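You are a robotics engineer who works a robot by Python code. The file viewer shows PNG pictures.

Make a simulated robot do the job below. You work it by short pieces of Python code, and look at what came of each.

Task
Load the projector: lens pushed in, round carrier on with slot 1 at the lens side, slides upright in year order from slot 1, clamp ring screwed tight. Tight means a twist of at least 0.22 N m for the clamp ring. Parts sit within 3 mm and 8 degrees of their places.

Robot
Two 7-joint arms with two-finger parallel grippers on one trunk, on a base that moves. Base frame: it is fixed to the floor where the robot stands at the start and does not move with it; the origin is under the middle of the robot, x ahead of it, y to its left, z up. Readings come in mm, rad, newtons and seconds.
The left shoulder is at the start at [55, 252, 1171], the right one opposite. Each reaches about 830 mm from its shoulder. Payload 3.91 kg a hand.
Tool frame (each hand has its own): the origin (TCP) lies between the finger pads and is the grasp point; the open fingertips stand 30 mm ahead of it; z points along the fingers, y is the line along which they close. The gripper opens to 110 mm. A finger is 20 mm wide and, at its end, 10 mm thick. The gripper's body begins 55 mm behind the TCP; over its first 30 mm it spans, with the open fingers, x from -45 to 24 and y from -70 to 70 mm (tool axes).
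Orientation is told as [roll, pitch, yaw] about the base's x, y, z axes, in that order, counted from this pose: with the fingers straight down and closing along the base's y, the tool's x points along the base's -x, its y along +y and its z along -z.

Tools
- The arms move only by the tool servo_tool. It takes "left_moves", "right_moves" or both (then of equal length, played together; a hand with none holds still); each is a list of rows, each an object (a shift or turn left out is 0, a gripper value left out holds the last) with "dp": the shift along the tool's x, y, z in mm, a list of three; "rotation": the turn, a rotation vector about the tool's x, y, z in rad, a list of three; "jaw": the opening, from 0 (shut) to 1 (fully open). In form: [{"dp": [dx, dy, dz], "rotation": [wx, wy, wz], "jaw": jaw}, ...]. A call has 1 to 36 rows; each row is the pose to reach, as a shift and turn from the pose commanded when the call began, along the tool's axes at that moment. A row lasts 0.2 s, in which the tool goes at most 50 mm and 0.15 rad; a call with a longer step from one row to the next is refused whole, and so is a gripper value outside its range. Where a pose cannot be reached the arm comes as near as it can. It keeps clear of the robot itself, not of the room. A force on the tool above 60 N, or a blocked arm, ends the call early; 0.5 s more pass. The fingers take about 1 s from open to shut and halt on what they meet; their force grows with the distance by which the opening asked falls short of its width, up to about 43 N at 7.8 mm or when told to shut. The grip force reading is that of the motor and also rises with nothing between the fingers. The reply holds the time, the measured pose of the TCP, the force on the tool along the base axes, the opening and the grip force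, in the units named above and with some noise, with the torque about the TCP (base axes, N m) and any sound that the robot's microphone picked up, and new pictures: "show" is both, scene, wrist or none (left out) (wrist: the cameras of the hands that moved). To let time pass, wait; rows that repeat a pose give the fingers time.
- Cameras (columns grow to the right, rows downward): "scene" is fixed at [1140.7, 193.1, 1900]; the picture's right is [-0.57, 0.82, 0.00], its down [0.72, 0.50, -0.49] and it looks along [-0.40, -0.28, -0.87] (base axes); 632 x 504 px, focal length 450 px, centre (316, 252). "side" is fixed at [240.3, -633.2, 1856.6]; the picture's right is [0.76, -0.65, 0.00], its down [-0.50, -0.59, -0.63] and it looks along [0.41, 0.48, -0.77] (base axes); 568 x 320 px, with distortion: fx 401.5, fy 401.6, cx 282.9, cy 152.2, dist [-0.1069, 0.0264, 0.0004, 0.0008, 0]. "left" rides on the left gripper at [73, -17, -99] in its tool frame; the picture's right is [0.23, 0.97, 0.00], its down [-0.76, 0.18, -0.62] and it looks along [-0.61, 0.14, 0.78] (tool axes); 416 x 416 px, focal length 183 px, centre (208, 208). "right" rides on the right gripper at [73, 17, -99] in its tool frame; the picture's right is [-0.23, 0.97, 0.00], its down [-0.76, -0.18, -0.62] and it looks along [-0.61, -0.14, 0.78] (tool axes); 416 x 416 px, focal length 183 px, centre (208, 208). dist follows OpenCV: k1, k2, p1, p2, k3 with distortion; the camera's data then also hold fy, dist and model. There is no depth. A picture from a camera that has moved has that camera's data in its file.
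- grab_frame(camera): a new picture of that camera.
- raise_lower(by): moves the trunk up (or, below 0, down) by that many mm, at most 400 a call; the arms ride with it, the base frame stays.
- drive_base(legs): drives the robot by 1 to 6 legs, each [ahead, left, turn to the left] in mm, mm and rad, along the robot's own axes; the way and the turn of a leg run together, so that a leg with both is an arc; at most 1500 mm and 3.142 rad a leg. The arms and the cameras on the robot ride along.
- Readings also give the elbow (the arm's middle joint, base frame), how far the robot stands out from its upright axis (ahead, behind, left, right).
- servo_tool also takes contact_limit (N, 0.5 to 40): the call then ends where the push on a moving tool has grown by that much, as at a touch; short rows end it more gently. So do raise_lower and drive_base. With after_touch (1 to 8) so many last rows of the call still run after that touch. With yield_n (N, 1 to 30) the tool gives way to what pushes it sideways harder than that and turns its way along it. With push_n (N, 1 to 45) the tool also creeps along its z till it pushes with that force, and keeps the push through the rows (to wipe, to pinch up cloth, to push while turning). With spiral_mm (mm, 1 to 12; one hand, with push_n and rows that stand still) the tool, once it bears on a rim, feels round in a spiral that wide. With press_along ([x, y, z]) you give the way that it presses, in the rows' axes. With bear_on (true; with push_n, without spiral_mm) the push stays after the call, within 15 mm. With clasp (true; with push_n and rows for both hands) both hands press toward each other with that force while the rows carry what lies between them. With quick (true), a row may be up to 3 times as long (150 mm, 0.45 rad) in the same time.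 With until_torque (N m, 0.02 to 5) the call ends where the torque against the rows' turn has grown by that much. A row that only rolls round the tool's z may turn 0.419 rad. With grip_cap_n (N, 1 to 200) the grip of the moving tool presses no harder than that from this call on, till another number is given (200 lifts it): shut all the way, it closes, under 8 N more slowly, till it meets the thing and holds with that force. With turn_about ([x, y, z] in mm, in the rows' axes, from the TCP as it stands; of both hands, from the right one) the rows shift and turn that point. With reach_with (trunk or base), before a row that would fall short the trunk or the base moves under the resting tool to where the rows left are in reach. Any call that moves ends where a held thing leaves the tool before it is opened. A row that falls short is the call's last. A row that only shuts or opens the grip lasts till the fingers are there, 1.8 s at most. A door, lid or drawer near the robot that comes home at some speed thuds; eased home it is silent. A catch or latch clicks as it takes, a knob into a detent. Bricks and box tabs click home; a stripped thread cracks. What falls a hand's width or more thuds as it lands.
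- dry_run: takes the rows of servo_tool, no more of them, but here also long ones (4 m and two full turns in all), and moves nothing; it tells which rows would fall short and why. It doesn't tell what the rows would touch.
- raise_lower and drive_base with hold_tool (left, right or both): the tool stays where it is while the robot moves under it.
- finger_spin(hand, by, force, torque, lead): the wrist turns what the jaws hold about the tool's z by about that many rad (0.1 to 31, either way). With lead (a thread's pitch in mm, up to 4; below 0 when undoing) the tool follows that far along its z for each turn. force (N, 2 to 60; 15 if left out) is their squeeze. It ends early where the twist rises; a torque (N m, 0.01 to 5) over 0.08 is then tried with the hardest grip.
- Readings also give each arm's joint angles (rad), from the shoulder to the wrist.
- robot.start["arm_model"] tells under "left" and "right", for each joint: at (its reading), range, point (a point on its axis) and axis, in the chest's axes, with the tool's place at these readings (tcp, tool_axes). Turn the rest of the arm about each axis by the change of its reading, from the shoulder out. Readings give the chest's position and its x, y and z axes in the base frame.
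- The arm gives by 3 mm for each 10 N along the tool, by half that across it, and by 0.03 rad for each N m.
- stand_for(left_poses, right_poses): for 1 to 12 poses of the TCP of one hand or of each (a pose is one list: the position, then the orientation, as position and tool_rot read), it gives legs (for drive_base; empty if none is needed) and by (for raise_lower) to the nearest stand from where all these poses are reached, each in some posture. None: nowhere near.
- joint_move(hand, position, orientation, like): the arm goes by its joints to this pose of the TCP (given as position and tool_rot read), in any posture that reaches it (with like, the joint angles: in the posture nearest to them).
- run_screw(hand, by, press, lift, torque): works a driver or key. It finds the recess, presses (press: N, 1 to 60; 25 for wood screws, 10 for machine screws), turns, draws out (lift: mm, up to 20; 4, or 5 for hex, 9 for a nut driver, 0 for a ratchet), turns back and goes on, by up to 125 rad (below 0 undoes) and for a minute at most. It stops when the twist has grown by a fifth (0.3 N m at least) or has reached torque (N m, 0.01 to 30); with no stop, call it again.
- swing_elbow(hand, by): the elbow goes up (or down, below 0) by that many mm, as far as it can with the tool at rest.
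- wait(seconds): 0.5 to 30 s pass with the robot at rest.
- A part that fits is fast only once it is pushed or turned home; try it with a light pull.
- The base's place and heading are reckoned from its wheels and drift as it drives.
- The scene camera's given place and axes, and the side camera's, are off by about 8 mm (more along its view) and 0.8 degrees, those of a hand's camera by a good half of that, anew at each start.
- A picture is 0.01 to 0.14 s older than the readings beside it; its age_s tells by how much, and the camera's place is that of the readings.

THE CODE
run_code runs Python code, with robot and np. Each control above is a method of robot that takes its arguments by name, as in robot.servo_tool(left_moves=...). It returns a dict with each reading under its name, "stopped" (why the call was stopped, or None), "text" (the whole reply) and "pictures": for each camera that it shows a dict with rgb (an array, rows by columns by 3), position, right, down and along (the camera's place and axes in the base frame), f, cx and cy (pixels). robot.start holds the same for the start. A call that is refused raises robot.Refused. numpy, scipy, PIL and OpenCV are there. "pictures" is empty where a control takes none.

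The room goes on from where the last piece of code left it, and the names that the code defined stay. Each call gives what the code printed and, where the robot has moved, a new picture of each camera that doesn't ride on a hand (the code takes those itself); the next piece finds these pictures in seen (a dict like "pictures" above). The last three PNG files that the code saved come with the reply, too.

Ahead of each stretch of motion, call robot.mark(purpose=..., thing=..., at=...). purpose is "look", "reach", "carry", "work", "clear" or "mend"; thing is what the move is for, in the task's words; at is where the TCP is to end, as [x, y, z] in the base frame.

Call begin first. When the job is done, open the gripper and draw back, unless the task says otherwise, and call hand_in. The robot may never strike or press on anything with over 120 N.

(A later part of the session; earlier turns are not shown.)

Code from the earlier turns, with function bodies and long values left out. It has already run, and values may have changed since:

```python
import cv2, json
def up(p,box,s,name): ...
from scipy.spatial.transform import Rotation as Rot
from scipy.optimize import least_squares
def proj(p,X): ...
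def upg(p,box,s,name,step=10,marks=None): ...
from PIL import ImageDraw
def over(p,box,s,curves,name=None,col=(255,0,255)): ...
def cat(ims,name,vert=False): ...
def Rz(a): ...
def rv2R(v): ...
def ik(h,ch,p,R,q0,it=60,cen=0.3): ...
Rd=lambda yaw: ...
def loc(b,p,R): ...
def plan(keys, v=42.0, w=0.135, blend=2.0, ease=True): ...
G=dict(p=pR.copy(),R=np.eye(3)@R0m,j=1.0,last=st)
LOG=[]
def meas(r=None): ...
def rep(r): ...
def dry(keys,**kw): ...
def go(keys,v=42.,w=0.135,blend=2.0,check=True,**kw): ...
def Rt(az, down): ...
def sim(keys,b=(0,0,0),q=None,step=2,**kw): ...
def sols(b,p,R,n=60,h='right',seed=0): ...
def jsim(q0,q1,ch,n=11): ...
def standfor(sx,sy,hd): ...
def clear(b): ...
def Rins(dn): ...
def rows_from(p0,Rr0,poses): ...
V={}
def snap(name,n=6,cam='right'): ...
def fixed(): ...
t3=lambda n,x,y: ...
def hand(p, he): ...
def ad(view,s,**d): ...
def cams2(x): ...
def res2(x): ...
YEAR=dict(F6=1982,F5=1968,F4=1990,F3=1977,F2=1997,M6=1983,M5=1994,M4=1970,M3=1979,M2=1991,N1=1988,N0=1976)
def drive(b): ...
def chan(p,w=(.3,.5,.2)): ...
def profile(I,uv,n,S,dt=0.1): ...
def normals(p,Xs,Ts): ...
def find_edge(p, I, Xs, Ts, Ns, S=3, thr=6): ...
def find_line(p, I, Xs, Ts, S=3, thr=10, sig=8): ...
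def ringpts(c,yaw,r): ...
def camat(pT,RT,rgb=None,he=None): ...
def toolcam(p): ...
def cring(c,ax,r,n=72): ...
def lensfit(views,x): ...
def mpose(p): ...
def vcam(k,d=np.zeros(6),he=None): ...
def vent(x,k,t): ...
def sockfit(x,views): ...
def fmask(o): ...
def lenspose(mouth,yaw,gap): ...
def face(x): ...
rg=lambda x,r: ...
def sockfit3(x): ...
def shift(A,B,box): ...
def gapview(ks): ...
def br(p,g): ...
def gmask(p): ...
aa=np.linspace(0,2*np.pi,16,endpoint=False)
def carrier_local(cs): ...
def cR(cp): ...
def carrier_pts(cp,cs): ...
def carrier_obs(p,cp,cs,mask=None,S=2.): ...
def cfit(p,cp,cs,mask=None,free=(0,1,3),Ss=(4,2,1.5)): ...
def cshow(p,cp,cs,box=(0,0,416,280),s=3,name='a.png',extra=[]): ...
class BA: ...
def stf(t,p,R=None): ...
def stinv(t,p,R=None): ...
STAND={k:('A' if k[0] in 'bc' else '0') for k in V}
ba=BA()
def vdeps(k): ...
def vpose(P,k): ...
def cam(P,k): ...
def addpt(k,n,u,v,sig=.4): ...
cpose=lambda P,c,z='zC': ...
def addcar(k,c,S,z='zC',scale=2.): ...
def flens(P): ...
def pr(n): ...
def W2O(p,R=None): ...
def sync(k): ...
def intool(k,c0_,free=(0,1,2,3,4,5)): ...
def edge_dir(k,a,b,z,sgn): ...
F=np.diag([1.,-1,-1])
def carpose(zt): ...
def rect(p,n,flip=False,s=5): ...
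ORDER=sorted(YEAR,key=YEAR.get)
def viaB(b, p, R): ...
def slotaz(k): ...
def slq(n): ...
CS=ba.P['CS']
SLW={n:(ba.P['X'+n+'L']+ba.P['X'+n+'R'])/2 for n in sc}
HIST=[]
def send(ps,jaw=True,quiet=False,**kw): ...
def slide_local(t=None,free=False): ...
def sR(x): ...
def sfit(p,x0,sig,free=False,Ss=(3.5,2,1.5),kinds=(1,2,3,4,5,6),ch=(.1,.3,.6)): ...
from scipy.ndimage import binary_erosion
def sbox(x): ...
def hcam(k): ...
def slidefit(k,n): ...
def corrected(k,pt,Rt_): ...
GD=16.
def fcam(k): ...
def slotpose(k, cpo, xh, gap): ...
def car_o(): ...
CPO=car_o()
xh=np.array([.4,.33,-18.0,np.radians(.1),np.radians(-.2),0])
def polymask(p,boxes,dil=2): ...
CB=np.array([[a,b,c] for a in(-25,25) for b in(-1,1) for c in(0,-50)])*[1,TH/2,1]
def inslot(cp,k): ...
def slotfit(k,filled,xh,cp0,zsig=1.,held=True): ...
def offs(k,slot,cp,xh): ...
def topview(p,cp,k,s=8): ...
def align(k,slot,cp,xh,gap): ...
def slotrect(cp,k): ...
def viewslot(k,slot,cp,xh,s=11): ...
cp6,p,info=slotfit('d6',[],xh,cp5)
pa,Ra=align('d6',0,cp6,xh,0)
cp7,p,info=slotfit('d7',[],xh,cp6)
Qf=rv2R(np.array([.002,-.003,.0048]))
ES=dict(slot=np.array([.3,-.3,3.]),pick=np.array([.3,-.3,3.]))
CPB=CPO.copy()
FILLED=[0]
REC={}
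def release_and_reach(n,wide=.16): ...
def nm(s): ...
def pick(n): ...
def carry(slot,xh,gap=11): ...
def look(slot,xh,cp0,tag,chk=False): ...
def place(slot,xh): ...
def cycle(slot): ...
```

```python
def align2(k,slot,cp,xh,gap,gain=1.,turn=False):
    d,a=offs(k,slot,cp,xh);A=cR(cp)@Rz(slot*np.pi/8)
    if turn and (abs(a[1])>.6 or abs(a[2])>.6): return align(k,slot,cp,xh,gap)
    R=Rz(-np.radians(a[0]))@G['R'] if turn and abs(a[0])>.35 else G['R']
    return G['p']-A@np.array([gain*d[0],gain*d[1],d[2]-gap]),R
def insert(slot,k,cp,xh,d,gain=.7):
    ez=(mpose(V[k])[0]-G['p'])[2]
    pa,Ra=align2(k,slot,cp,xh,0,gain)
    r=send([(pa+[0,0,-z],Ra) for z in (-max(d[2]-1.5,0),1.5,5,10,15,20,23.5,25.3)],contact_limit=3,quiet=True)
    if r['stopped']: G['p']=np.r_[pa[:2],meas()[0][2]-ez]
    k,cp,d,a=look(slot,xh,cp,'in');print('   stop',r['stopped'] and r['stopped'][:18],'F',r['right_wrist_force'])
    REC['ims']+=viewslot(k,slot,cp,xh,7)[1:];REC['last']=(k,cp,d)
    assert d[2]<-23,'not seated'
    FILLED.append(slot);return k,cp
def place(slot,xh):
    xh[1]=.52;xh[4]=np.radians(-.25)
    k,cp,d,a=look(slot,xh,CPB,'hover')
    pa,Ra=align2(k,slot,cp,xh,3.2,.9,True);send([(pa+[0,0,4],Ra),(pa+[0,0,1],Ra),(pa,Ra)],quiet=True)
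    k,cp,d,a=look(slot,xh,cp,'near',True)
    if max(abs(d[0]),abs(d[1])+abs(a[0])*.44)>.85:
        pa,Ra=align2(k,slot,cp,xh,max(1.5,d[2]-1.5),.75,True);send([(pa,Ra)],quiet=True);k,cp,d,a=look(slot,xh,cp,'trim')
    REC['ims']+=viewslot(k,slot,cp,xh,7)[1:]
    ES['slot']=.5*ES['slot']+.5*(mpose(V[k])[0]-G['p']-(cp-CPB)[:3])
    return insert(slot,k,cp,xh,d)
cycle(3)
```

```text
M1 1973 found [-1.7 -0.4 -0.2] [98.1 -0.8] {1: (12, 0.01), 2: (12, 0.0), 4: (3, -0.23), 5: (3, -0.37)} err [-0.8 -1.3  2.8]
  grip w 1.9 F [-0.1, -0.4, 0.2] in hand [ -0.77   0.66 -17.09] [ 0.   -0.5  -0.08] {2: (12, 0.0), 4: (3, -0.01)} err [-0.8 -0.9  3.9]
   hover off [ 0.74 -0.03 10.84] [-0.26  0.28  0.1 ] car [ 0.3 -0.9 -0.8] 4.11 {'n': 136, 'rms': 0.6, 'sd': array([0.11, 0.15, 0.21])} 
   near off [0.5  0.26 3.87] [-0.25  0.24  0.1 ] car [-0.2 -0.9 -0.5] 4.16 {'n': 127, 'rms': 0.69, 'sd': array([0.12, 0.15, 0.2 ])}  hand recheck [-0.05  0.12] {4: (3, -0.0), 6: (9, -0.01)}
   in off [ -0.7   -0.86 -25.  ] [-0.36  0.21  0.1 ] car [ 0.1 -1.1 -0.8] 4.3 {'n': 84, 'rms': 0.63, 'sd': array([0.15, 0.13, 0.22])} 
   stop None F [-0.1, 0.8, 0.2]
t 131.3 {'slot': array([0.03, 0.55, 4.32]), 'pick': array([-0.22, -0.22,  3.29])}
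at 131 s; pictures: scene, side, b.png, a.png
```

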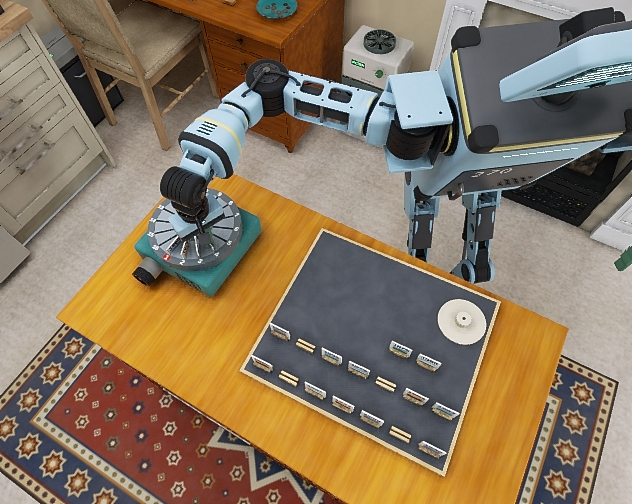

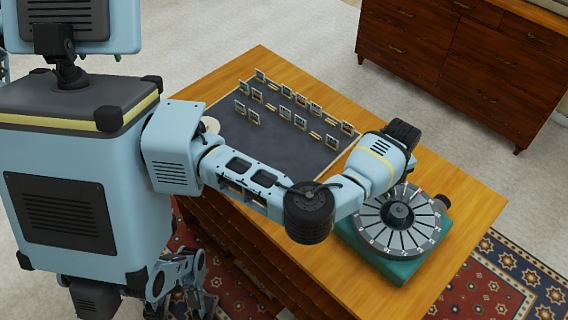

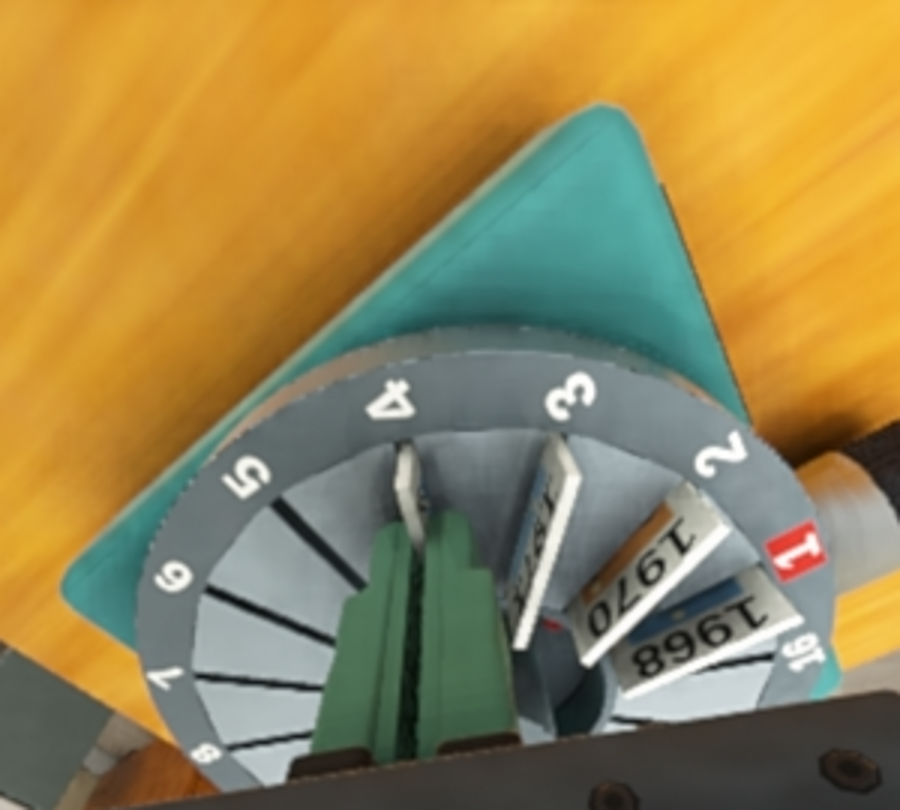

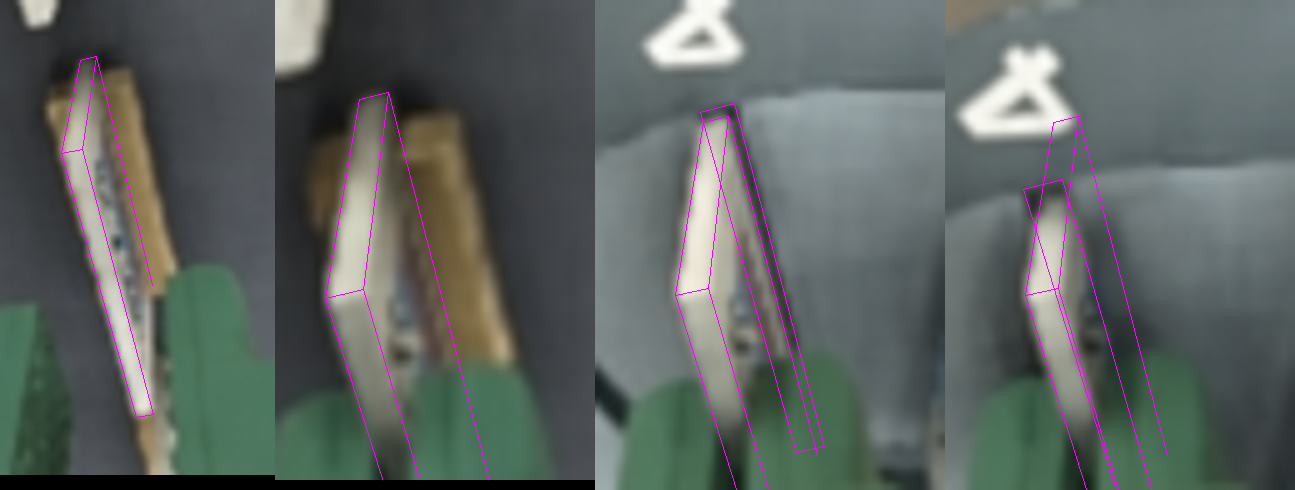

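```python
cycle(4)
```

```text
N0 1976 found [-1.8 -0.1  0. ] [97.9 -0.5] {1: (12, 0.07), 2: (12, -0.08), 3: (3, 0.69), 4: (3, -0.21), 5: (3, 0.11)} err [0.3 0.1 4.3]
  grip w 2.1 F [0.7, 0.1, 0.4] in hand [  2.3    0.64 -15.82] [ 0.   -0.61  0.01] {2: (12, 0.0), 4: (3, 0.01)} err [-0.  -2.   4.2]
   hover off [-0.51 -0.64 12.01] [-0.13  0.16  0.01] car [-1.  -1.  -0.3] 4.12 {'n': 121, 'rms': 0.82, 'sd': array([0.11, 0.15, 0.23])} 
   near off [-1.22  1.15  3.5 ] [-0.1   0.21  0.08] car [ 0.5 -1.4 -0.1] 4.16 {'n': 111, 'rms': 0.61, 'sd': array([0.1 , 0.15, 0.22])}  hand recheck [ 0.08 -0.34] {4: (3, 0.0), 6: (9, 0.01)}
   trim off [ 1.31 -0.34  1.95] [-0.09  0.17 -0.  ] car [-0.4 -1.4 -0.4] 4.13 {'n': 99, 'rms': 0.87, 'sd': array([0.11, 0.15, 0.24])} 
   in off [ 1.37 -0.01  1.26] [-0.11  0.11  0.  ] car [ 0.2 -1.3 -0.1] 4.13 {'n': 100, 'rms': 0.62, 'sd': array([0.11, 0.15, 0.23])} 
   stop stopped in row 3 ( F [0.4, 0.8, 0.3]
t 143.9 {'slot': array([0.1 , 0.64, 4.93]), 'pick': array([ 0.21, -0.93,  3.64])}
Traceback (most recent call last):
  File "code72", line 1, in <module>
    cycle(4)
    ~~~~~^^^
  File "code69", line 67, in cycle
    release_and_reach(n);xh=pick(n);REC['xh']=xh;carry(slot,xh);k,cp=place(slot,xh)
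                                                                     ~~~~~^^^^^^^^^
  File "code71", line 25, in place
    return insert(slot,k,cp,xh,d)
  File "code71", line 14, in insert
    assert d[2]<-23,'not seated'
           ^^^^^^^^
AssertionError: not seated
at 144 s; pictures: scene, side, a.png
```

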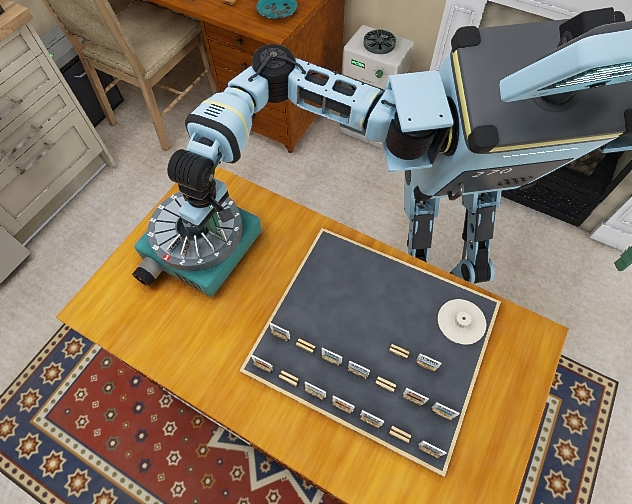

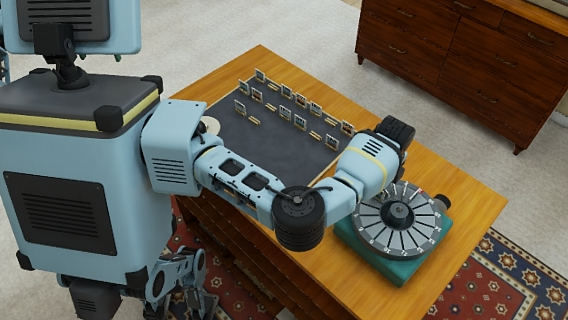

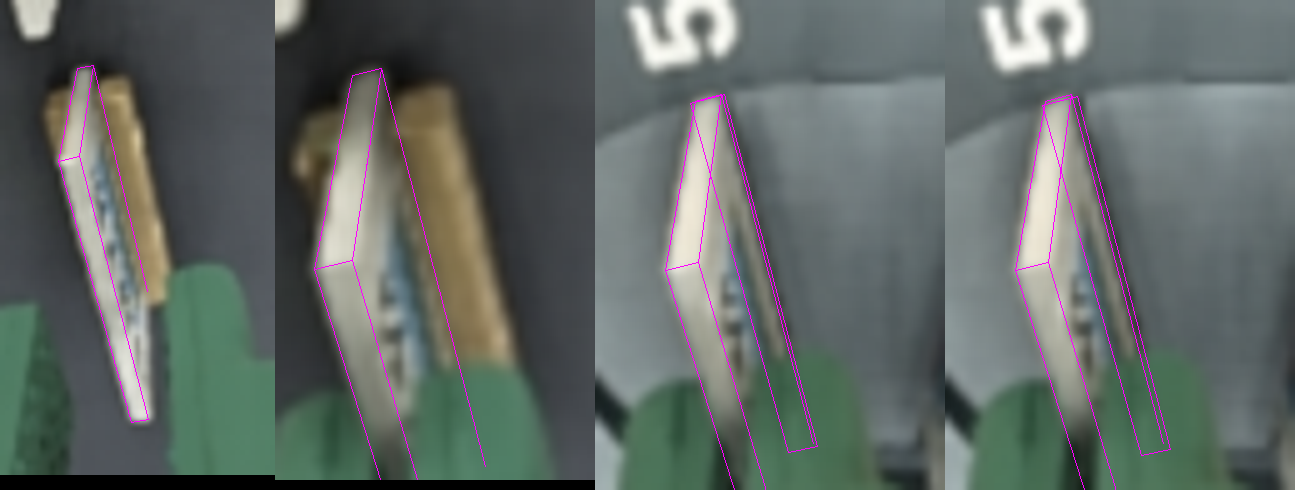

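```python
np.set_printoptions(precision=3)
for r,h in list(zip(LOG[-26:],HIST[-26:])):
    print(r['time_s'],r['chest position'],np.round(r['chest axes'][2],4),'L',r['left_position'],'cmd',h[1].round(1),'err',(h[3]-h[1]).round(1),r['right_joint angles'])
np.set_printoptions(precision=2)
```

```text
98.6 [254.7, 139.2, 1183.5] [0.287 0.259 0.922] L [434.7, 495.4, 1142.4] cmd [855.3 185.6 940. ] err [-0.8 -0.1  1.5] [1.656, 1.019, -1.274, 1.665, -1.728, 1.621, -0.368]
100.1 [254.7, 139.2, 1183.5] [0.287 0.259 0.922] L [434.7, 495.5, 1142.3] cmd [854.9 185.  915.4] err [0.2 0.1 3.1] [1.613, 1.021, -1.283, 1.66, -1.754, 1.562, -0.365]
104.6 [254.7, 139.1, 1183.8] [0.287 0.259 0.922] L [434.7, 495.5, 1142.5] cmd [ 868.3 -379.9 1018. ] err [-0.5 -0.7  3.6] [1.794, 2.021, -1.407, 1.255, -1.494, 1.599, -0.485]
105.3 [254.6, 139.1, 1183.8] [0.287 0.259 0.922] L [434.6, 495.4, 1142.2] cmd [ 869.3 -379.3 1008.8] err [ 0.4 -1.6  5.5] [1.796, 2.016, -1.435, 1.253, -1.487, 1.574, -0.485]
107.2 [254.7, 139.1, 1183.8] [0.287 0.259 0.922] L [434.8, 495.4, 1142.3] cmd [ 868.8 -379.3  980. ] err [ 0.1 -0.5  4.3] [1.799, 2.019, -1.524, 1.274, -1.473, 1.484, -0.475]
107.8 [254.6, 139.2, 1183.8] [0.287 0.259 0.922] L [434.6, 495.6, 1142.3] cmd [ 868.8 -379.3  980. ] err [-0.1 -0.3  4.1] [1.798, 2.019, -1.525, 1.276, -1.473, 1.482, -0.473]
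111.0 [255.9, 141.3, 1179.1] [0.293 0.265 0.918] L [434.6, 495.4, 1142.4] cmd [967.7  -4.9 940. ] err [-3.5 -1.9  2.6] [1.731, 1.342, -1.375, 1.398, -1.62, 1.522, -0.932]
112.5 [256.0, 141.3, 1179.1] [0.294 0.265 0.918] L [434.6, 495.5, 1142.3] cmd [969.3  -3.9 914.1] err [-2.7 -0.5  2.6] [1.681, 1.328, -1.388, 1.379, -1.623, 1.45, -0.935]
116.0 [255.3, 139.3, 1180.4] [0.291 0.263 0.92 ] L [434.6, 495.5, 1142.3] cmd [ 851.1 -356.  1015.5] err [-1.8 -0.7  4.7] [1.845, 2.079, -1.422, 1.417, -1.511, 1.621, -0.775]
116.7 [255.4, 139.2, 1180.4] [0.291 0.263 0.92 ] L [434.7, 495.5, 1142.2] cmd [ 852.1 -356.3 1006.9] err [-0.2 -0.9  3.8] [1.845, 2.073, -1.45, 1.412, -1.508, 1.595, -0.778]
117.2 [255.3, 139.2, 1180.4] [0.291 0.263 0.92 ] L [434.5, 495.5, 1142.3] cmd [ 851.5 -356.1 1005.9] err [-2.  -1.4  4.2] [1.85, 2.08, -1.456, 1.421, -1.504, 1.587, -0.777]
117.7 [255.4, 139.2, 1180.4] [0.291 0.263 0.92 ] L [434.6, 495.5, 1142.3] cmd [ 851.7 -356.6 1005.7] err [-0.5 -0.8  5.4] [1.843, 2.079, -1.452, 1.421, -1.513, 1.587, -0.78]
120.0 [254.4, 139.5, 1182.4] [0.289 0.261 0.921] L [434.6, 495.5, 1142.3] cmd [ 851.1 -357.4  983.8] err [0. 0. 0.] [1.878, 2.073, -1.548, 1.419, -1.515, 1.525, -0.775]
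120.7 [254.5, 139.5, 1182.4] [0.289 0.261 0.921] L [434.7, 495.5, 1142.3] cmd [ 851.1 -356.6  979. ] err [-0.  -0.8  4.8] [1.878, 2.073, -1.548, 1.419, -1.515, 1.525, -0.775]
123.6 [254.4, 139.4, 1182.8] [0.288 0.26  0.922] L [434.7, 495.5, 1142.3] cmd [884.3 -16.8 940.1] err [-1.1 -1.   2.1] [1.679, 1.539, -1.395, 1.787, -1.606, 1.461, -0.737]
125.1 [254.4, 139.4, 1182.8] [0.288 0.26  0.922] L [434.7, 495.5, 1142.3] cmd [883.  -15.9 914.1] err [ 0.1 -1.4  3.4] [1.634, 1.527, -1.421, 1.78, -1.627, 1.393, -0.728]
128.4 [254.3, 139.0, 1181.5] [0.29  0.262 0.92 ] L [434.6, 495.5, 1142.7] cmd [ 825.6 -341.8 1016.4] err [ 0.6 -0.   2.8] [1.85, 2.152, -1.431, 1.567, -1.508, 1.614, -1.089]
129.3 [254.3, 139.1, 1181.5] [0.29  0.262 0.92 ] L [434.7, 495.5, 1142.2] cmd [ 825.4 -342.4 1008.8] err [-0.9 -0.3  4.9] [1.852, 2.155, -1.452, 1.571, -1.508, 1.593, -1.089]
131.3 [254.3, 139.1, 1181.5] [0.29  0.262 0.92 ] L [434.7, 495.5, 1142.3] cmd [ 825.4 -342.8  979.6] err [ 1.1 -0.8  4.6] [1.855, 2.152, -1.539, 1.569, -1.51, 1.51, -1.094]
131.9 [254.3, 139.1, 1181.5] [0.29  0.262 0.92 ] L [434.7, 495.5, 1142.3] cmd [ 825.4 -342.8  979.6] err [ 1.1 -0.8  4.7] [1.855, 2.152, -1.539, 1.569, -1.51, 1.51, -1.094]
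135.7 [256.0, 139.7, 1184.2] [0.285 0.257 0.923] L [434.7, 495.3, 1142.4] cmd [772.4 173.8 939.7] err [-0.1 -0.3  3.7] [1.698, 1.11, -1.381, 1.993, -1.698, 1.573, -0.117]
137.2 [256.1, 139.8, 1184.2] [0.285 0.257 0.923] L [434.8, 495.5, 1142.2] cmd [770.2 173.4 912.6] err [-0.2 -2.2  4.1] [1.646, 1.112, -1.4, 1.99, -1.744, 1.524, -0.108]
141.3 [253.5, 139.9, 1180.9] [0.29  0.262 0.92 ] L [434.6, 495.5, 1142.3] cmd [ 796.6 -341.8 1014.9] err [-0.2 -0.8  5.1] [1.787, 2.246, -1.429, 1.67, -1.459, 1.56, -1.473]
142.3 [253.5, 140.0, 1180.9] [0.29  0.262 0.92 ] L [434.6, 495.5, 1142.3] cmd [ 796.  -341.4 1006.1] err [-0.2 -2.   5.8] [1.791, 2.25, -1.456, 1.676, -1.464, 1.536, -1.475]
142.9 [253.6, 140.0, 1180.9] [0.29  0.262 0.92 ] L [434.8, 495.5, 1142.2] cmd [ 796.8 -340.4 1004.6] err [-0.4 -1.3  5.6] [1.791, 2.246, -1.459, 1.679, -1.464, 1.532, -1.468]
143.9 [253.5, 140.0, 1180.9] [0.29  0.262 0.92 ] L [434.6, 495.6, 1142.2] cmd [ 796.6 -340.5 1009.4] err [0. 0. 0.] [1.789, 2.246, -1.461, 1.681, -1.464, 1.529, -1.468]
at 144 s; pictures: none, as the robot has not moved
```

```python
def slip_in(slot,xh):
    # resting on the rim: slide toward the slot's middle under a light touch, then go down
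    k,cp,d=REC['last']
    if 0<d[2]<2.5:
        xh[2]-=d[2];xh[0]-=.29*d[2];d,_=offs(k,slot,cp,xh)
    A=cR(cp)@Rz(slot*np.pi/8);e=-A@np.array([d[0],d[1],0]);p0=G['p'].copy();R=G['R'];L=np.linalg.norm(e);u=e/max(L,1e-6)
    robot.mark(purpose='mend',thing='slide %d'%YEAR[ORDER[slot]],at=[float(v) for v in meas()[0]-[0,0,25]])
    rows=[(p0+.6*e+[0,0,-.3],R),(p0+e+.2*u+[0,0,-.8],R),(p0+e+.6*u+[0,0,-1.4],R),(p0+e+.3*u+[0,0,-3.5],R)]+[(p0+e+[0,0,-z],R) for z in (8,14,20,23.5,25.3)]
    z0=meas()[0][2]
    r=send(rows,contact_limit=4,quiet=True)
    if r['stopped']: G['p']=np.r_[(p0+e)[:2],p0[2]+meas()[0][2]-z0]
    k,cp,d,a=look(slot,xh,cp,'slip');print('   stop',r['stopped'] and r['stopped'][:18],'F',r['right_wrist_force'])
    REC['ims']=REC['ims'][:3]+viewslot(k,slot,cp,xh,7)[1:];REC['last']=(k,cp,d);return k,cp,d
G['p'][2]=meas()[0][2]-5.3
k,cp,d=slip_in(4,REC['xh']);cat(REC['ims'],'a.png');up(V[k],(60,0,360,270),3,'b.png')
```

```text
slip off [  0.12  -1.9  -22.27] [-0.86 -0.16  0.85] car [ 0.2 -1.3 -2.7] 4.85 {'n': 84, 'rms': 1.27, 'sd': array([0.21, 0.22, 0.43])} 
   stop None F [-0.4, 0.5, -0.1]
at 146 s; pictures: scene, side, a.png, b.png
```

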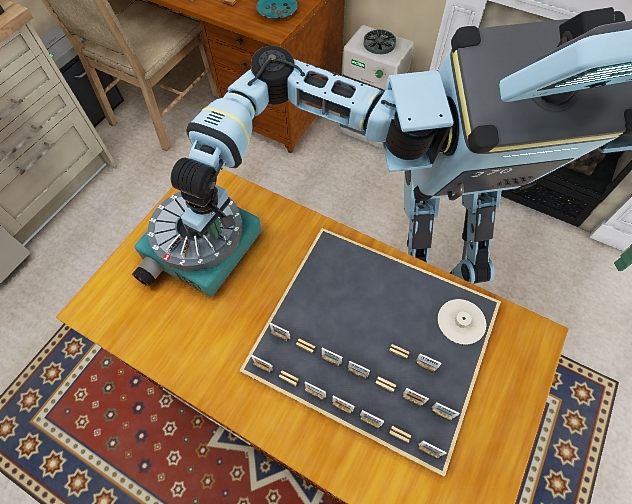

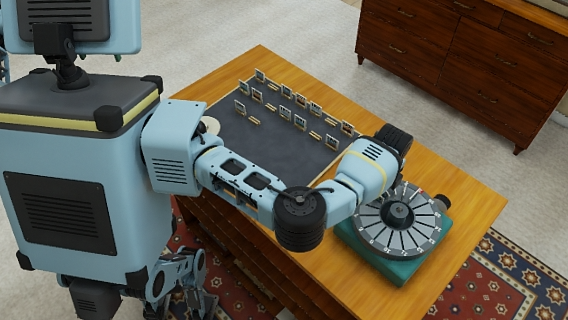

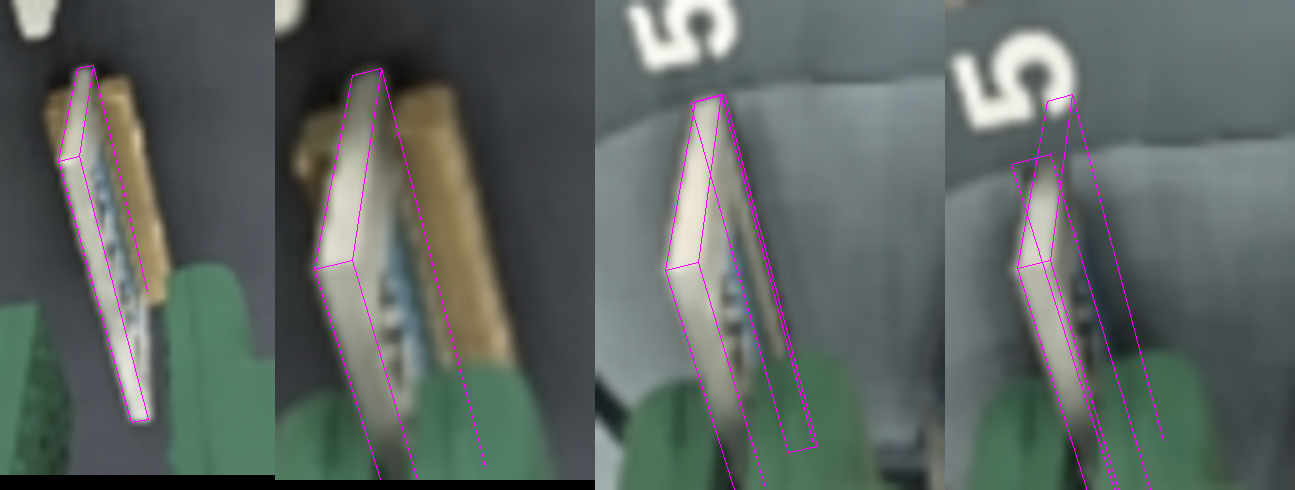

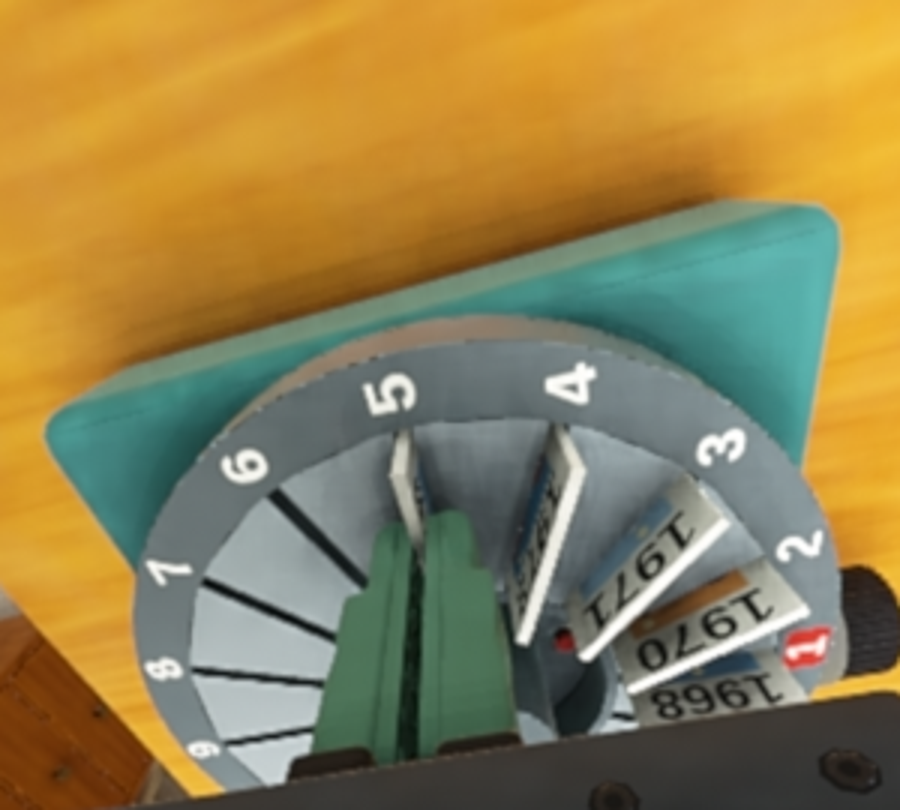

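```python
a32=np.sort(np.concatenate([aa+np.pi/16+o for o in(-.11,-.055,0,.055,.11)]))
NR,NT=np.meshgrid(np.arange(101.3,116.8,.25),np.arange(-12,12.01,.25))
def numpatch(p,cp,j):
    A=cR(cp)@Rz(j*np.pi/8);Xs=np.c_[NR.ravel(),NT.ravel(),0*NT.ravel()]@A.T+cp[:3]
    if ((Xs-p['position'])@p['along']).min()<20: return None,None
    uv=proj(p,Xs).reshape(*NR.shape,2).astype(np.float32)-.5
    if uv.min()<1 or uv.max()>414: return None,None
    return cv2.remap(p['rgb'][...,2].astype(np.float32),uv[...,0],uv[...,1],cv2.INTER_CUBIC),uv
def numcen(p,cp,j,m):
    t,uv=numpatch(p,cp,j)
    if t is None: return None
    iu=np.round(uv).astype(int);ins=(np.hypot(NR,NT)<116.6)
    if m[iu[...,1],iu[...,0]][np.abs(NT)<10].mean()>0.02: return None
    res=np.linalg.norm(uv[-1,0]-uv[0,0])/24,np.linalg.norm(uv[0,-1]-uv[0,0])/15.5
    if min(res)<.4: return None
    bg=np.median(t[(np.abs(NT)>10.3)&ins]) if j else np.percentile(t,25)
    w=np.clip(t-bg-12,0,None)*ins*((np.abs(NT)<(10 if j>8 else 6.5)) if j else (np.abs(NT)<6))
    if j==0: w=np.clip(t-130,0,None)*ins*(np.abs(NT)<6)
    if w.sum()<2e4: return None
    return np.array([(w*NR).sum(),(w*NT).sum()])/w.sum(),min(res)
refs=[(cam(ba.P,k),cpose(ba.P,c,z)) for k,c,z in [('a1','C1','zC'),('a2','C2','zC'),('a3','C2','zC'),('a5','C2','zC'),('c4','C2','zC'),('c5','C2','zC'),('c11','C3','zP'),('c12','C3','zP')]]
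refs=[(p,cfit(p,np.r_[cp,0,0],CS,gmask(p),(0,1,2,3,4,5),(1.5,1.2))[0]) for p,cp in refs]
for k,fl in (('d4',[]),('d6',[])):
    cp,p,_=slotfit(k,fl,xh,CPB);refs.append((p,cp))
NC={}
for j in range(16):
    L=[c for c in (numcen(p,cp,j,gmask(p)) for p,cp in refs) if c is not None]
    if L:
        Cc=np.array([c[0] for c in L]);w=np.array([min(c[1],1.2)**2 for c in L]);w=w*(np.linalg.norm(Cc-np.median(Cc,0),axis=1)<.8);NC[j]=(Cc*w[:,None]).sum(0)/w.sum();print(j+1,NC[j],Cc.std(0),len(L))
def slotfit(k,filled,xh,cp0,held=True,show=None):
    pm,Rm=mpose(V[k]);p=camat(pm,Rm,V[k]['rgb']);cp=cp0.copy();g=gmask(p)
    hb=[(CB@sR(xh).T+xh[:3])@F.T@Rm.T+pm] if held else []
    mu=np.r_[cp0[:2],CPB[2]-.5,cp0[3],0,0];sig=np.array([2,2,.7,.006,.002,.002]);cp[2]=mu[2];cp[4:]=0
    for S in (3,2,1.2,1.2,1.2):
        bx=[]
        for j in filled:
            B=inslot(cp,j);B[:,2]=np.maximum(B[:,2],cp[2]);bx.append(B)
        m=g|polymask(p,hb,2 if S<3 else 4)|polymask(p,bx,3 if S<3 else 5)
        o,n,ok,wt=carrier_obs(p,cp,CS,m,S);Kk=carrier_local(CS)[3];wt=wt*np.where(Kk>0,1.3,1)
        nx=[];nu=[]
        for j in NC:
            c=numcen(p,cp,j,m&~g|binary_erosion(g,iterations=2))
            if c is None: continue
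            Rj=Rz(j*np.pi/8);nx.append(Rj@np.r_[NC[j],0]);nu.append(proj(p,cR(cp)@Rj@np.r_[c[0],0]+cp[:3])[0])
        nx=np.array(nx).reshape(-1,3);nu=np.array(nu).reshape(-1,2)
        def f(x):
            rn=((proj(p,nx@cR(x).T+x[:3])-nu)/.22).ravel() if len(nx) else []
            return np.r_[(np.sum((proj(p,carrier_pts(x,CS))-o)*n,1)/wt/1.5)[ok],rn,(x-mu)/sig]
        s=least_squares(f,cp,loss=lambda z:np.where(np.arange(len(z))<len(z)-6,np.array([np.log1p(z),1/(1+z),-1/(1+z)**2]),np.array([z,0*z+1,0*z])),f_scale=1.5,x_scale=sig);cp=s.x
    sd=np.sqrt(np.diag(np.linalg.inv(s.jac.T@s.jac)))
    if show:
        im=upg(p,(60,40,360,270),4,None);dr=ImageDraw.Draw(im)
        for (u,v),r in zip(np.vstack([o[ok],nu]),np.r_[np.abs(s.fun[:ok.sum()]),np.linalg.norm(s.fun[ok.sum():-6].reshape(-1,2),axis=1)]):
            x_,y_=(u-60)*4,(v-40)*4;dr.ellipse([x_-2,y_-2,x_+2,y_+2],fill=(255,0,0) if r>1.7 else (0,255,0))
        im.save(show)
    return cp,p,dict(n=int(ok.sum()),num=len(nx),rms=round(float(np.median(np.abs(s.fun[:-6]))*1.48*1.5),2),sd=sd[:3].round(2))
ks=[k for k in V if k[0]=='e'][-5:];CPB[:2]+=[0,-1];CPB[3]=np.radians(4.13)
for k in ks:
    cp,p,info=slotfit(k,FILLED,REC['xh'],CPB,show='a.png');print(k,(cp-CPB)[:3],np.degrees(cp[3:]),info,*offs(k,4,cp,REC['xh']))
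```

```text
1 [109.47   0.07] [0.45 0.05] 5
2 [109.28   0.08] [0.26 0.23] 5
3 [109.37   0.69] [0.29 0.27] 4
4 [109.79   0.43] [0.01 0.01] 2
5 [109.42  -0.09] [0.11 0.28] 6
6 [109.3   -0.31] [0.06 0.07] 4
7 [110.28   0.57] [0.05 0.07] 4
8 [109.32  -0.03] [0.26 0.04] 3
9 [110.24  -0.11] [0.18 0.07] 3
10 [109.61  -0.95] [0.14 0.19] 4
11 [109.25   0.13] [0.14 0.46] 6
12 [108.93   0.35] [0.1  0.56] 8
13 [108.72  -0.61] [0.14 0.56] 9
14 [109.22   0.59] [0.19 0.52] 7
15 [108.73  -0.05] [0.03 0.  ] 3
16 [108.95   0.32] [0.09 0.07] 3
e62 [-0.91  0.07 -0.15] [4.21 0.01 0.02] {'n': 158, 'num': 6, 'rms': 0.88, 'sd': array([0.1 , 0.12, 0.19])} [-0.9  -0.69 10.63] [-0.22  0.17 -0.02]
e63 [ 0.56 -0.48 -0.07] [4.14 0.1  0.01] {'n': 146, 'num': 7, 'rms': 0.76, 'sd': array([0.1 , 0.12, 0.18])} [-1.49  1.23  2.06] [-0.09  0.32  0.07]
e64 [-0.3  -0.5  -0.18] [4.01 0.1  0.03] {'n': 129, 'num': 6, 'rms': 0.89, 'sd': array([0.1 , 0.12, 0.2 ])} [ 0.99 -0.11  0.25] [0.02 0.32 0.01]
e65 [ 0.31 -0.28  0.23] [4.04 0.11 0.04] {'n': 132, 'num': 6, 'rms': 0.77, 'sd': array([0.11, 0.12, 0.2 ])} [ 0.95  0.22 -0.54] [-0.02  0.27  0.  ]
e66 [0.65 0.12 0.21] [ 4.    0.1  -0.03] {'n': 104, 'num': 6, 'rms': 1.13, 'sd': array([0.11, 0.12, 0.19])} [ -0.43   0.08 -25.73] [-0.01  0.26 -0.1 ]
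at 146 s; pictures: a.png
```

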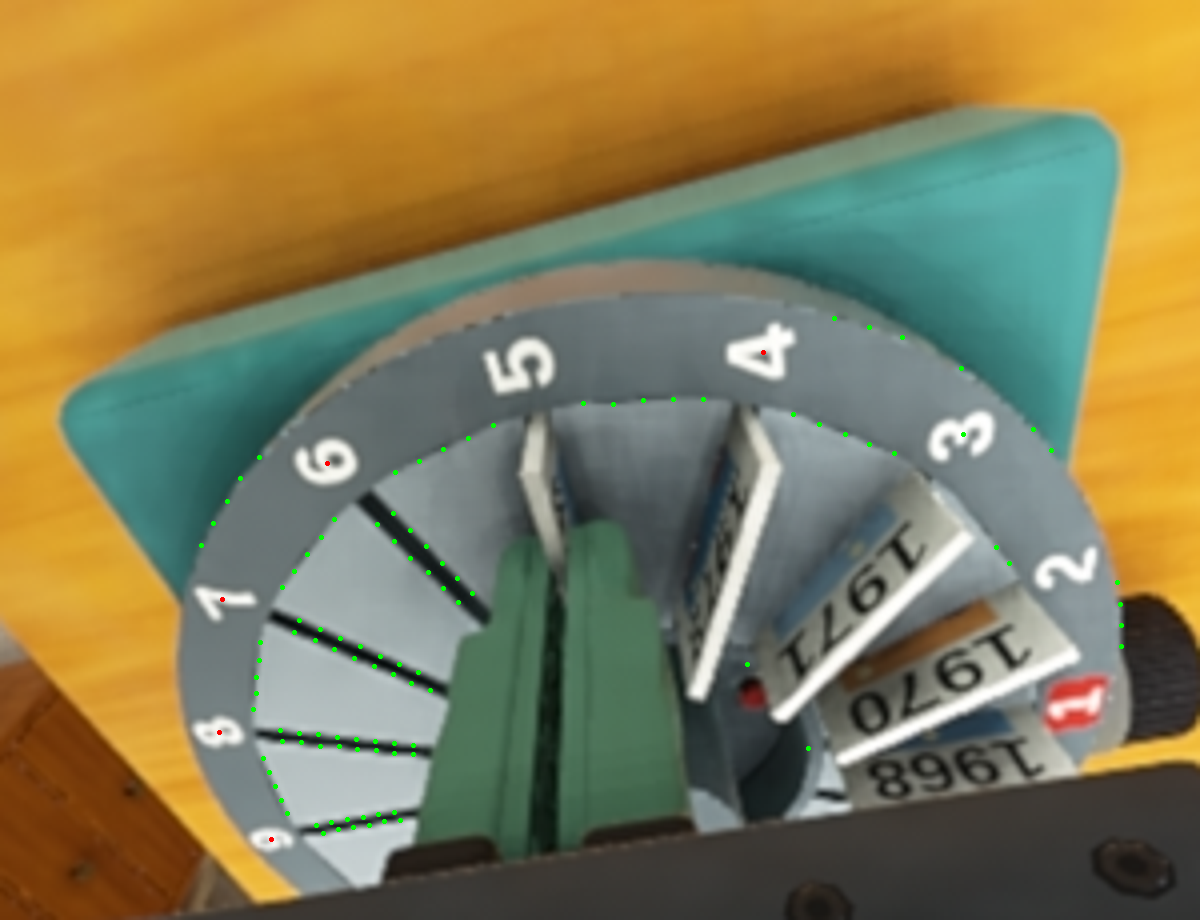

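```python
DAT={}
for p,cp in refs:
    m=gmask(p)
    for j in range(16):
        c=numcen(p,cp,j,m)
        if c is None: continue
        cl=(cR(cp)@Rz(j*np.pi/8)).T@(p['position']-cp[:3]);DAT.setdefault(j,[]).append((c[0],(cl[:2]-c[0])/cl[2],min(c[1],1.2)))
def scat(h):
    e=[];out={}
    for j,L in DAT.items():
        Cc=np.array([c+h*s for c,s,w in L]);w=np.array([l[2]**2 for l in L]);w=w*(np.linalg.norm(Cc-np.median(Cc,0),axis=1)<1.0)+1e-9;out[j]=(Cc*w[:,None]).sum(0)/w.sum();e+=list(np.linalg.norm(Cc-out[j],axis=1))
    return np.median(e),out
hs=np.arange(-.5,2,.25);print([(h,round(scat(h)[0],3)) for h in hs]);NH=min(hs,key=lambda h:scat(h)[0]);NC=scat(NH)[1]
def slotfit(k,filled,xh,cp0,held=True,show=None):
    pm,Rm=mpose(V[k]);p=camat(pm,Rm,V[k]['rgb']);cp=cp0.copy();g=gmask(p)
    hb=[(CB@sR(xh).T+xh[:3])@F.T@Rm.T+pm] if held else []
    mu=np.r_[cp0[:2],CPB[2]-.5,cp0[3],0,0];sig=np.array([2,2,.7,.006,.002,.002]);cp[2]=mu[2];cp[4:]=0
    for S in (3,2,1.2,1.2,1.2):
        bx=[]
        for j in filled:
            B=inslot(cp,j);B[:,2]=np.maximum(B[:,2],cp[2]);bx.append(B)
        m=g|polymask(p,hb,2 if S<3 else 4)|polymask(p,bx,3 if S<3 else 5)
        o,n,ok,wt=carrier_obs(p,cp,CS,m,S);Kk=carrier_local(CS)[3];wt=wt*np.where(Kk>0,1.3,1)
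        nx=[];nu=[];m2=binary_erosion(m,iterations=2)
        for j in NC:
            c=numcen(p,cp,j,m2)
            if c is None: continue
            Rj=Rz(j*np.pi/8);nx.append(Rj@np.r_[NC[j],NH]);nu.append(proj(p,cR(cp)@Rj@np.r_[c[0],0]+cp[:3])[0])
        nx=np.array(nx).reshape(-1,3);nu=np.array(nu).reshape(-1,2)
        def f(x):
            rn=((proj(p,nx@cR(x).T+x[:3])-nu)/.22).ravel() if len(nx) else []
            return np.r_[(np.sum((proj(p,carrier_pts(x,CS))-o)*n,1)/wt/1.5)[ok],rn,(x-mu)/sig]
        s=least_squares(f,cp,loss=lambda z:np.where(np.arange(len(z))<len(z)-6,np.array([np.log1p(z),1/(1+z),-1/(1+z)**2]),np.array([z,0*z+1,0*z])),f_scale=1.5,x_scale=sig);cp=s.x
    sd=np.sqrt(np.diag(np.linalg.inv(s.jac.T@s.jac)));rn=s.fun[ok.sum():-6]*.22
    if show:
        im=upg(p,(60,0,360,270),3,None);dr=ImageDraw.Draw(im)
        for (u,v),r in zip(np.vstack([o[ok],nu]),np.r_[np.abs(s.fun[:ok.sum()]),np.linalg.norm(s.fun[ok.sum():-6].reshape(-1,2),axis=1)]):
            x_,y_=(u-60)*3,v*3;dr.ellipse([x_-2,y_-2,x_+2,y_+2],fill=(255,0,0) if r>1.7 else (0,255,0))
        im.save(show)
    return cp,p,dict(n=int(ok.sum()),num=len(nx),nres=round(float(np.median(np.abs(rn))),2) if len(rn) else None,rms=round(float(np.median(np.abs(s.fun[:-6]))*1.48*1.5),2),sd=sd[:3].round(2))
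for k in ks:
    cp,p,info=slotfit(k,FILLED,REC['xh'],CPB);print(k,(cp-CPB)[:3],np.degrees(cp[3:]),info,*offs(k,4,cp,REC['xh']))
FILLED.append(4)
def insert(slot,k,cp,xh,d,gain=.7):
    ez=(mpose(V[k])[0]-G['p'])[2]
    pa,Ra=align2(k,slot,cp,xh,0,gain)
    r=send([(pa+[0,0,-z],Ra) for z in (-max(d[2]-1.2,0),1.5,5,10,15,20,23.5,25.0)],contact_limit=3,quiet=True)
    if r['stopped']: G['p']=np.r_[pa[:2],meas()[0][2]-ez]
    k,cp,d,a=look(slot,xh,cp,'in');print('   stop',r['stopped'] and r['stopped'][:18],'F',r['right_wrist_force'])
    REC['ims']+=viewslot(k,slot,cp,xh,7)[1:];REC['last']=(k,cp,d)
    if abs(d[2])<2.5 and np.linalg.norm(d[:2])<2.2: k,cp,d=slip_in(slot,xh)
    assert d[2]<-23,'not seated'
    FILLED.append(slot);return k,cp
def place(slot,xh):
    xh[1]=.52;xh[4]=np.radians(-.25)
    k,cp,d,a=look(slot,xh,CPB,'hover')
    pa,Ra=align2(k,slot,cp,xh,2.4,.9,True);send([(pa+[0,0,3],Ra),(pa+[0,0,.7],Ra),(pa,Ra)],quiet=True)
    k,cp,d,a=look(slot,xh,cp,'near',True)
    if max(abs(d[0]),abs(d[1])+abs(a[0])*.44)>.9:
        pa,Ra=align2(k,slot,cp,xh,max(1.6,d[2]-1.2),.65,True);send([(pa,Ra)],quiet=True);k,cp,d,a=look(slot,xh,cp,'trim')
    REC['ims']+=viewslot(k,slot,cp,xh,7)[1:];REC['near']=k
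    ES['slot']=.5*ES['slot']+.5*(mpose(V[k])[0]-G['p']-(cp-CPB)[:3])
    return insert(slot,k,cp,xh,d)
cycle(5)
```

```text
[(np.float64(-0.5), np.float64(0.246)), (np.float64(-0.25), np.float64(0.241)), (np.float64(0.0), np.float64(0.238)), (np.float64(0.25), np.float64(0.149)), (np.float64(0.5), np.float64(0.108)), (np.float64(0.75), np.float64(0.089)), (np.float64(1.0), np.float64(0.125)), (np.float64(1.25), np.float64(0.226)), (np.float64(1.5), np.float64(0.302)), (np.float64(1.75), np.float64(0.271))]
e62 [-0.99  0.13 -0.16] [4.13 0.   0.02] {'n': 155, 'num': 8, 'nres': 0.04, 'rms': 0.76, 'sd': array([0.08, 0.08, 0.15])} [-0.97 -0.68 10.65] [-0.14  0.16 -0.02]
e63 [ 0.46 -0.34 -0.15] [ 4.2  -0.02 -0.03] {'n': 145, 'num': 7, 'nres': 0.09, 'rms': 0.78, 'sd': array([0.08, 0.09, 0.15])} [-1.65  1.06  2.29] [-0.14  0.2   0.03]
e64 [-0.39 -0.36 -0.38] [ 4.19 -0.05 -0.03] {'n': 135, 'num': 7, 'nres': 0.06, 'rms': 0.88, 'sd': array([0.08, 0.09, 0.16])} [ 0.84 -0.42  0.65] [-0.15  0.16 -0.04]
e65 [ 0.21 -0.19 -0.02] [ 4.2   0.   -0.01] {'n': 129, 'num': 7, 'nres': 0.06, 'rms': 0.75, 'sd': array([0.08, 0.08, 0.16])} [ 0.84 -0.08 -0.13] [-0.18  0.16 -0.04]
e66 [ 0.52  0.18 -0.17] [ 4.19 -0.01 -0.01] {'n': 105, 'num': 7, 'nres': 0.05, 'rms': 1.13, 'sd': array([0.07, 0.08, 0.14])} [ -0.45  -0.29 -25.2 ] [-0.19  0.15 -0.07]
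F3 1977 found [-1.2 -0.7 -0.2] [97.9 -0.9] {1: (12, 0.04), 2: (12, -0.04), 4: (3, -0.18), 5: (3, -0.42)} err [-0.5  0.1  3.6]
  grip w 2.0 F [1.5, 0.7, 0.7] in hand [ -0.23   0.62 -15.09] [ 0.   -0.59 -0.2 ] {2: (12, 0.01), 4: (3, -0.01)} err [0.1 1.  2.7]
   hover off [-1.17  1.61 11.45] [ 0.07  0.05 -0.23] car [-0.2 -0.4  0.3] 4.13 {'n': 140, 'num': 7, 'nres': 0.05, 'rms': 0.76, 'sd': array([0.08, 0.09, 0.17])} 
   near off [0.57 0.09 1.99] [ 0.04  0.08 -0.23] car [ 0.4 -1.  -0.5] 4.16 {'n': 116, 'num': 7, 'nres': 0.04, 'rms': 0.76, 'sd': array([0.08, 0.09, 0.18])}  hand recheck [-0.26  0.14] {4: (3, -0.01), 6: (8, -0.05)}
   in off [  0.15  -0.65 -25.4 ] [ 0.04 -0.06 -0.25] car [-0.3 -0.4 -0.7] 4.11 {'n': 101, 'num': 6, 'nres': 0.06, 'rms': 1.14, 'sd': array([0.08, 0.08, 0.14])} 
   stop None F [-0.2, 0.4, 0.4]
t 159.1 {'slot': array([-0.31,  0.23,  4.94]), 'pick': array([0.4 , 0.  , 3.26])}
at 159 s; pictures: scene, side, b.png, a.png
```

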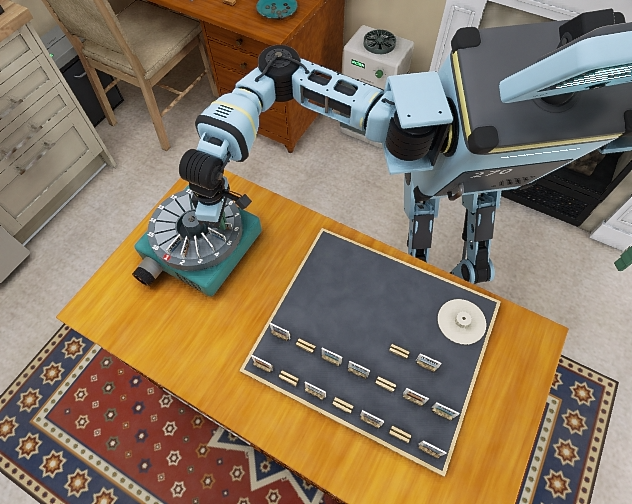

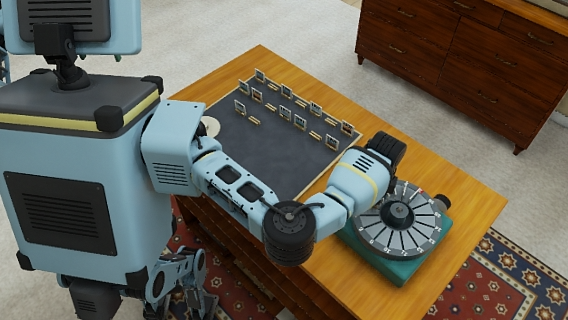

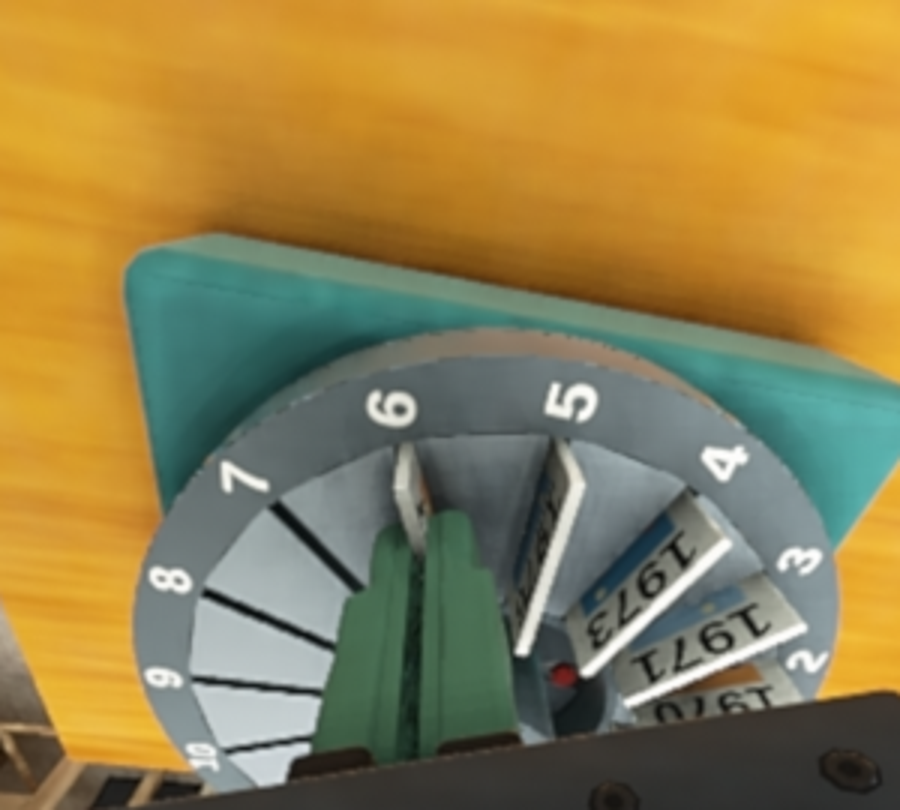

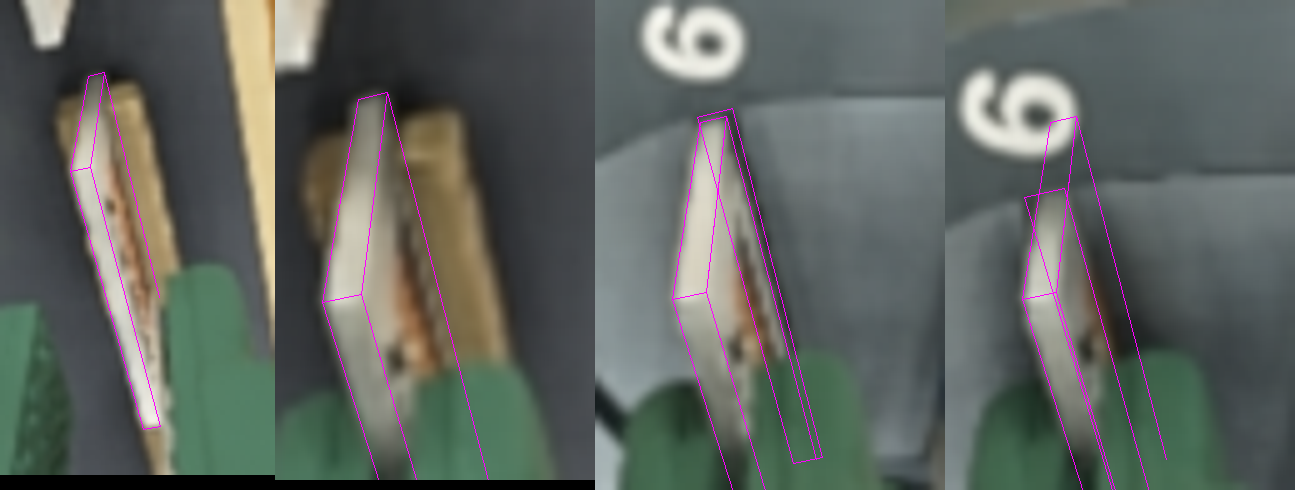

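```python
cycle(6)
```

```text
M3 1979 found [-1.2 -0.2 -0.2] [97.9 -0.9] {1: (12, 0.23), 2: (12, -0.08), 4: (3, -0.1), 5: (3, -0.33)} err [-2.   0.2  2.9]
  grip w 1.9 F [0.1, 0.6, 0.6] in hand [ -0.64   0.49 -16.27] [ 0.   -0.36  0.31] {2: (12, 0.0), 4: (3, -0.01)} err [-0.7  0.9  3.2]
   hover off [ 0.38  1.23 12.87] [ 0.19 -0.11 -0.04] car [ 0.4  0.  -0.7] 4.15 {'n': 138, 'num': 7, 'nres': 0.05, 'rms': 0.76, 'sd': array([0.08, 0.1 , 0.18])} 
   near off [-0.26 -0.67  1.56] [ 0.15 -0.09 -0.05] car [ 0.4 -0.5  0.2] 4.15 {'n': 125, 'num': 7, 'nres': 0.05, 'rms': 0.76, 'sd': array([0.08, 0.1 , 0.17])}  hand recheck [-0.34  0.01] {4: (3, -0.02), 6: (8, -0.0)}
   in off [  1.13   0.37 -24.63] [ 0.15 -0.12 -0.09] car [ 0.1 -0.4 -0.2] 4.06 {'n': 97, 'num': 5, 'nres': 0.06, 'rms': 0.91, 'sd': array([0.09, 0.1 , 0.18])} 
   stop None F [-0.6, 0.2, 0.9]
t 171.6 {'slot': array([-0.35,  0.14,  5.48]), 'pick': array([0.2 , 0.38, 3.22])}
at 172 s; pictures: scene, side, b.png, a.png
```

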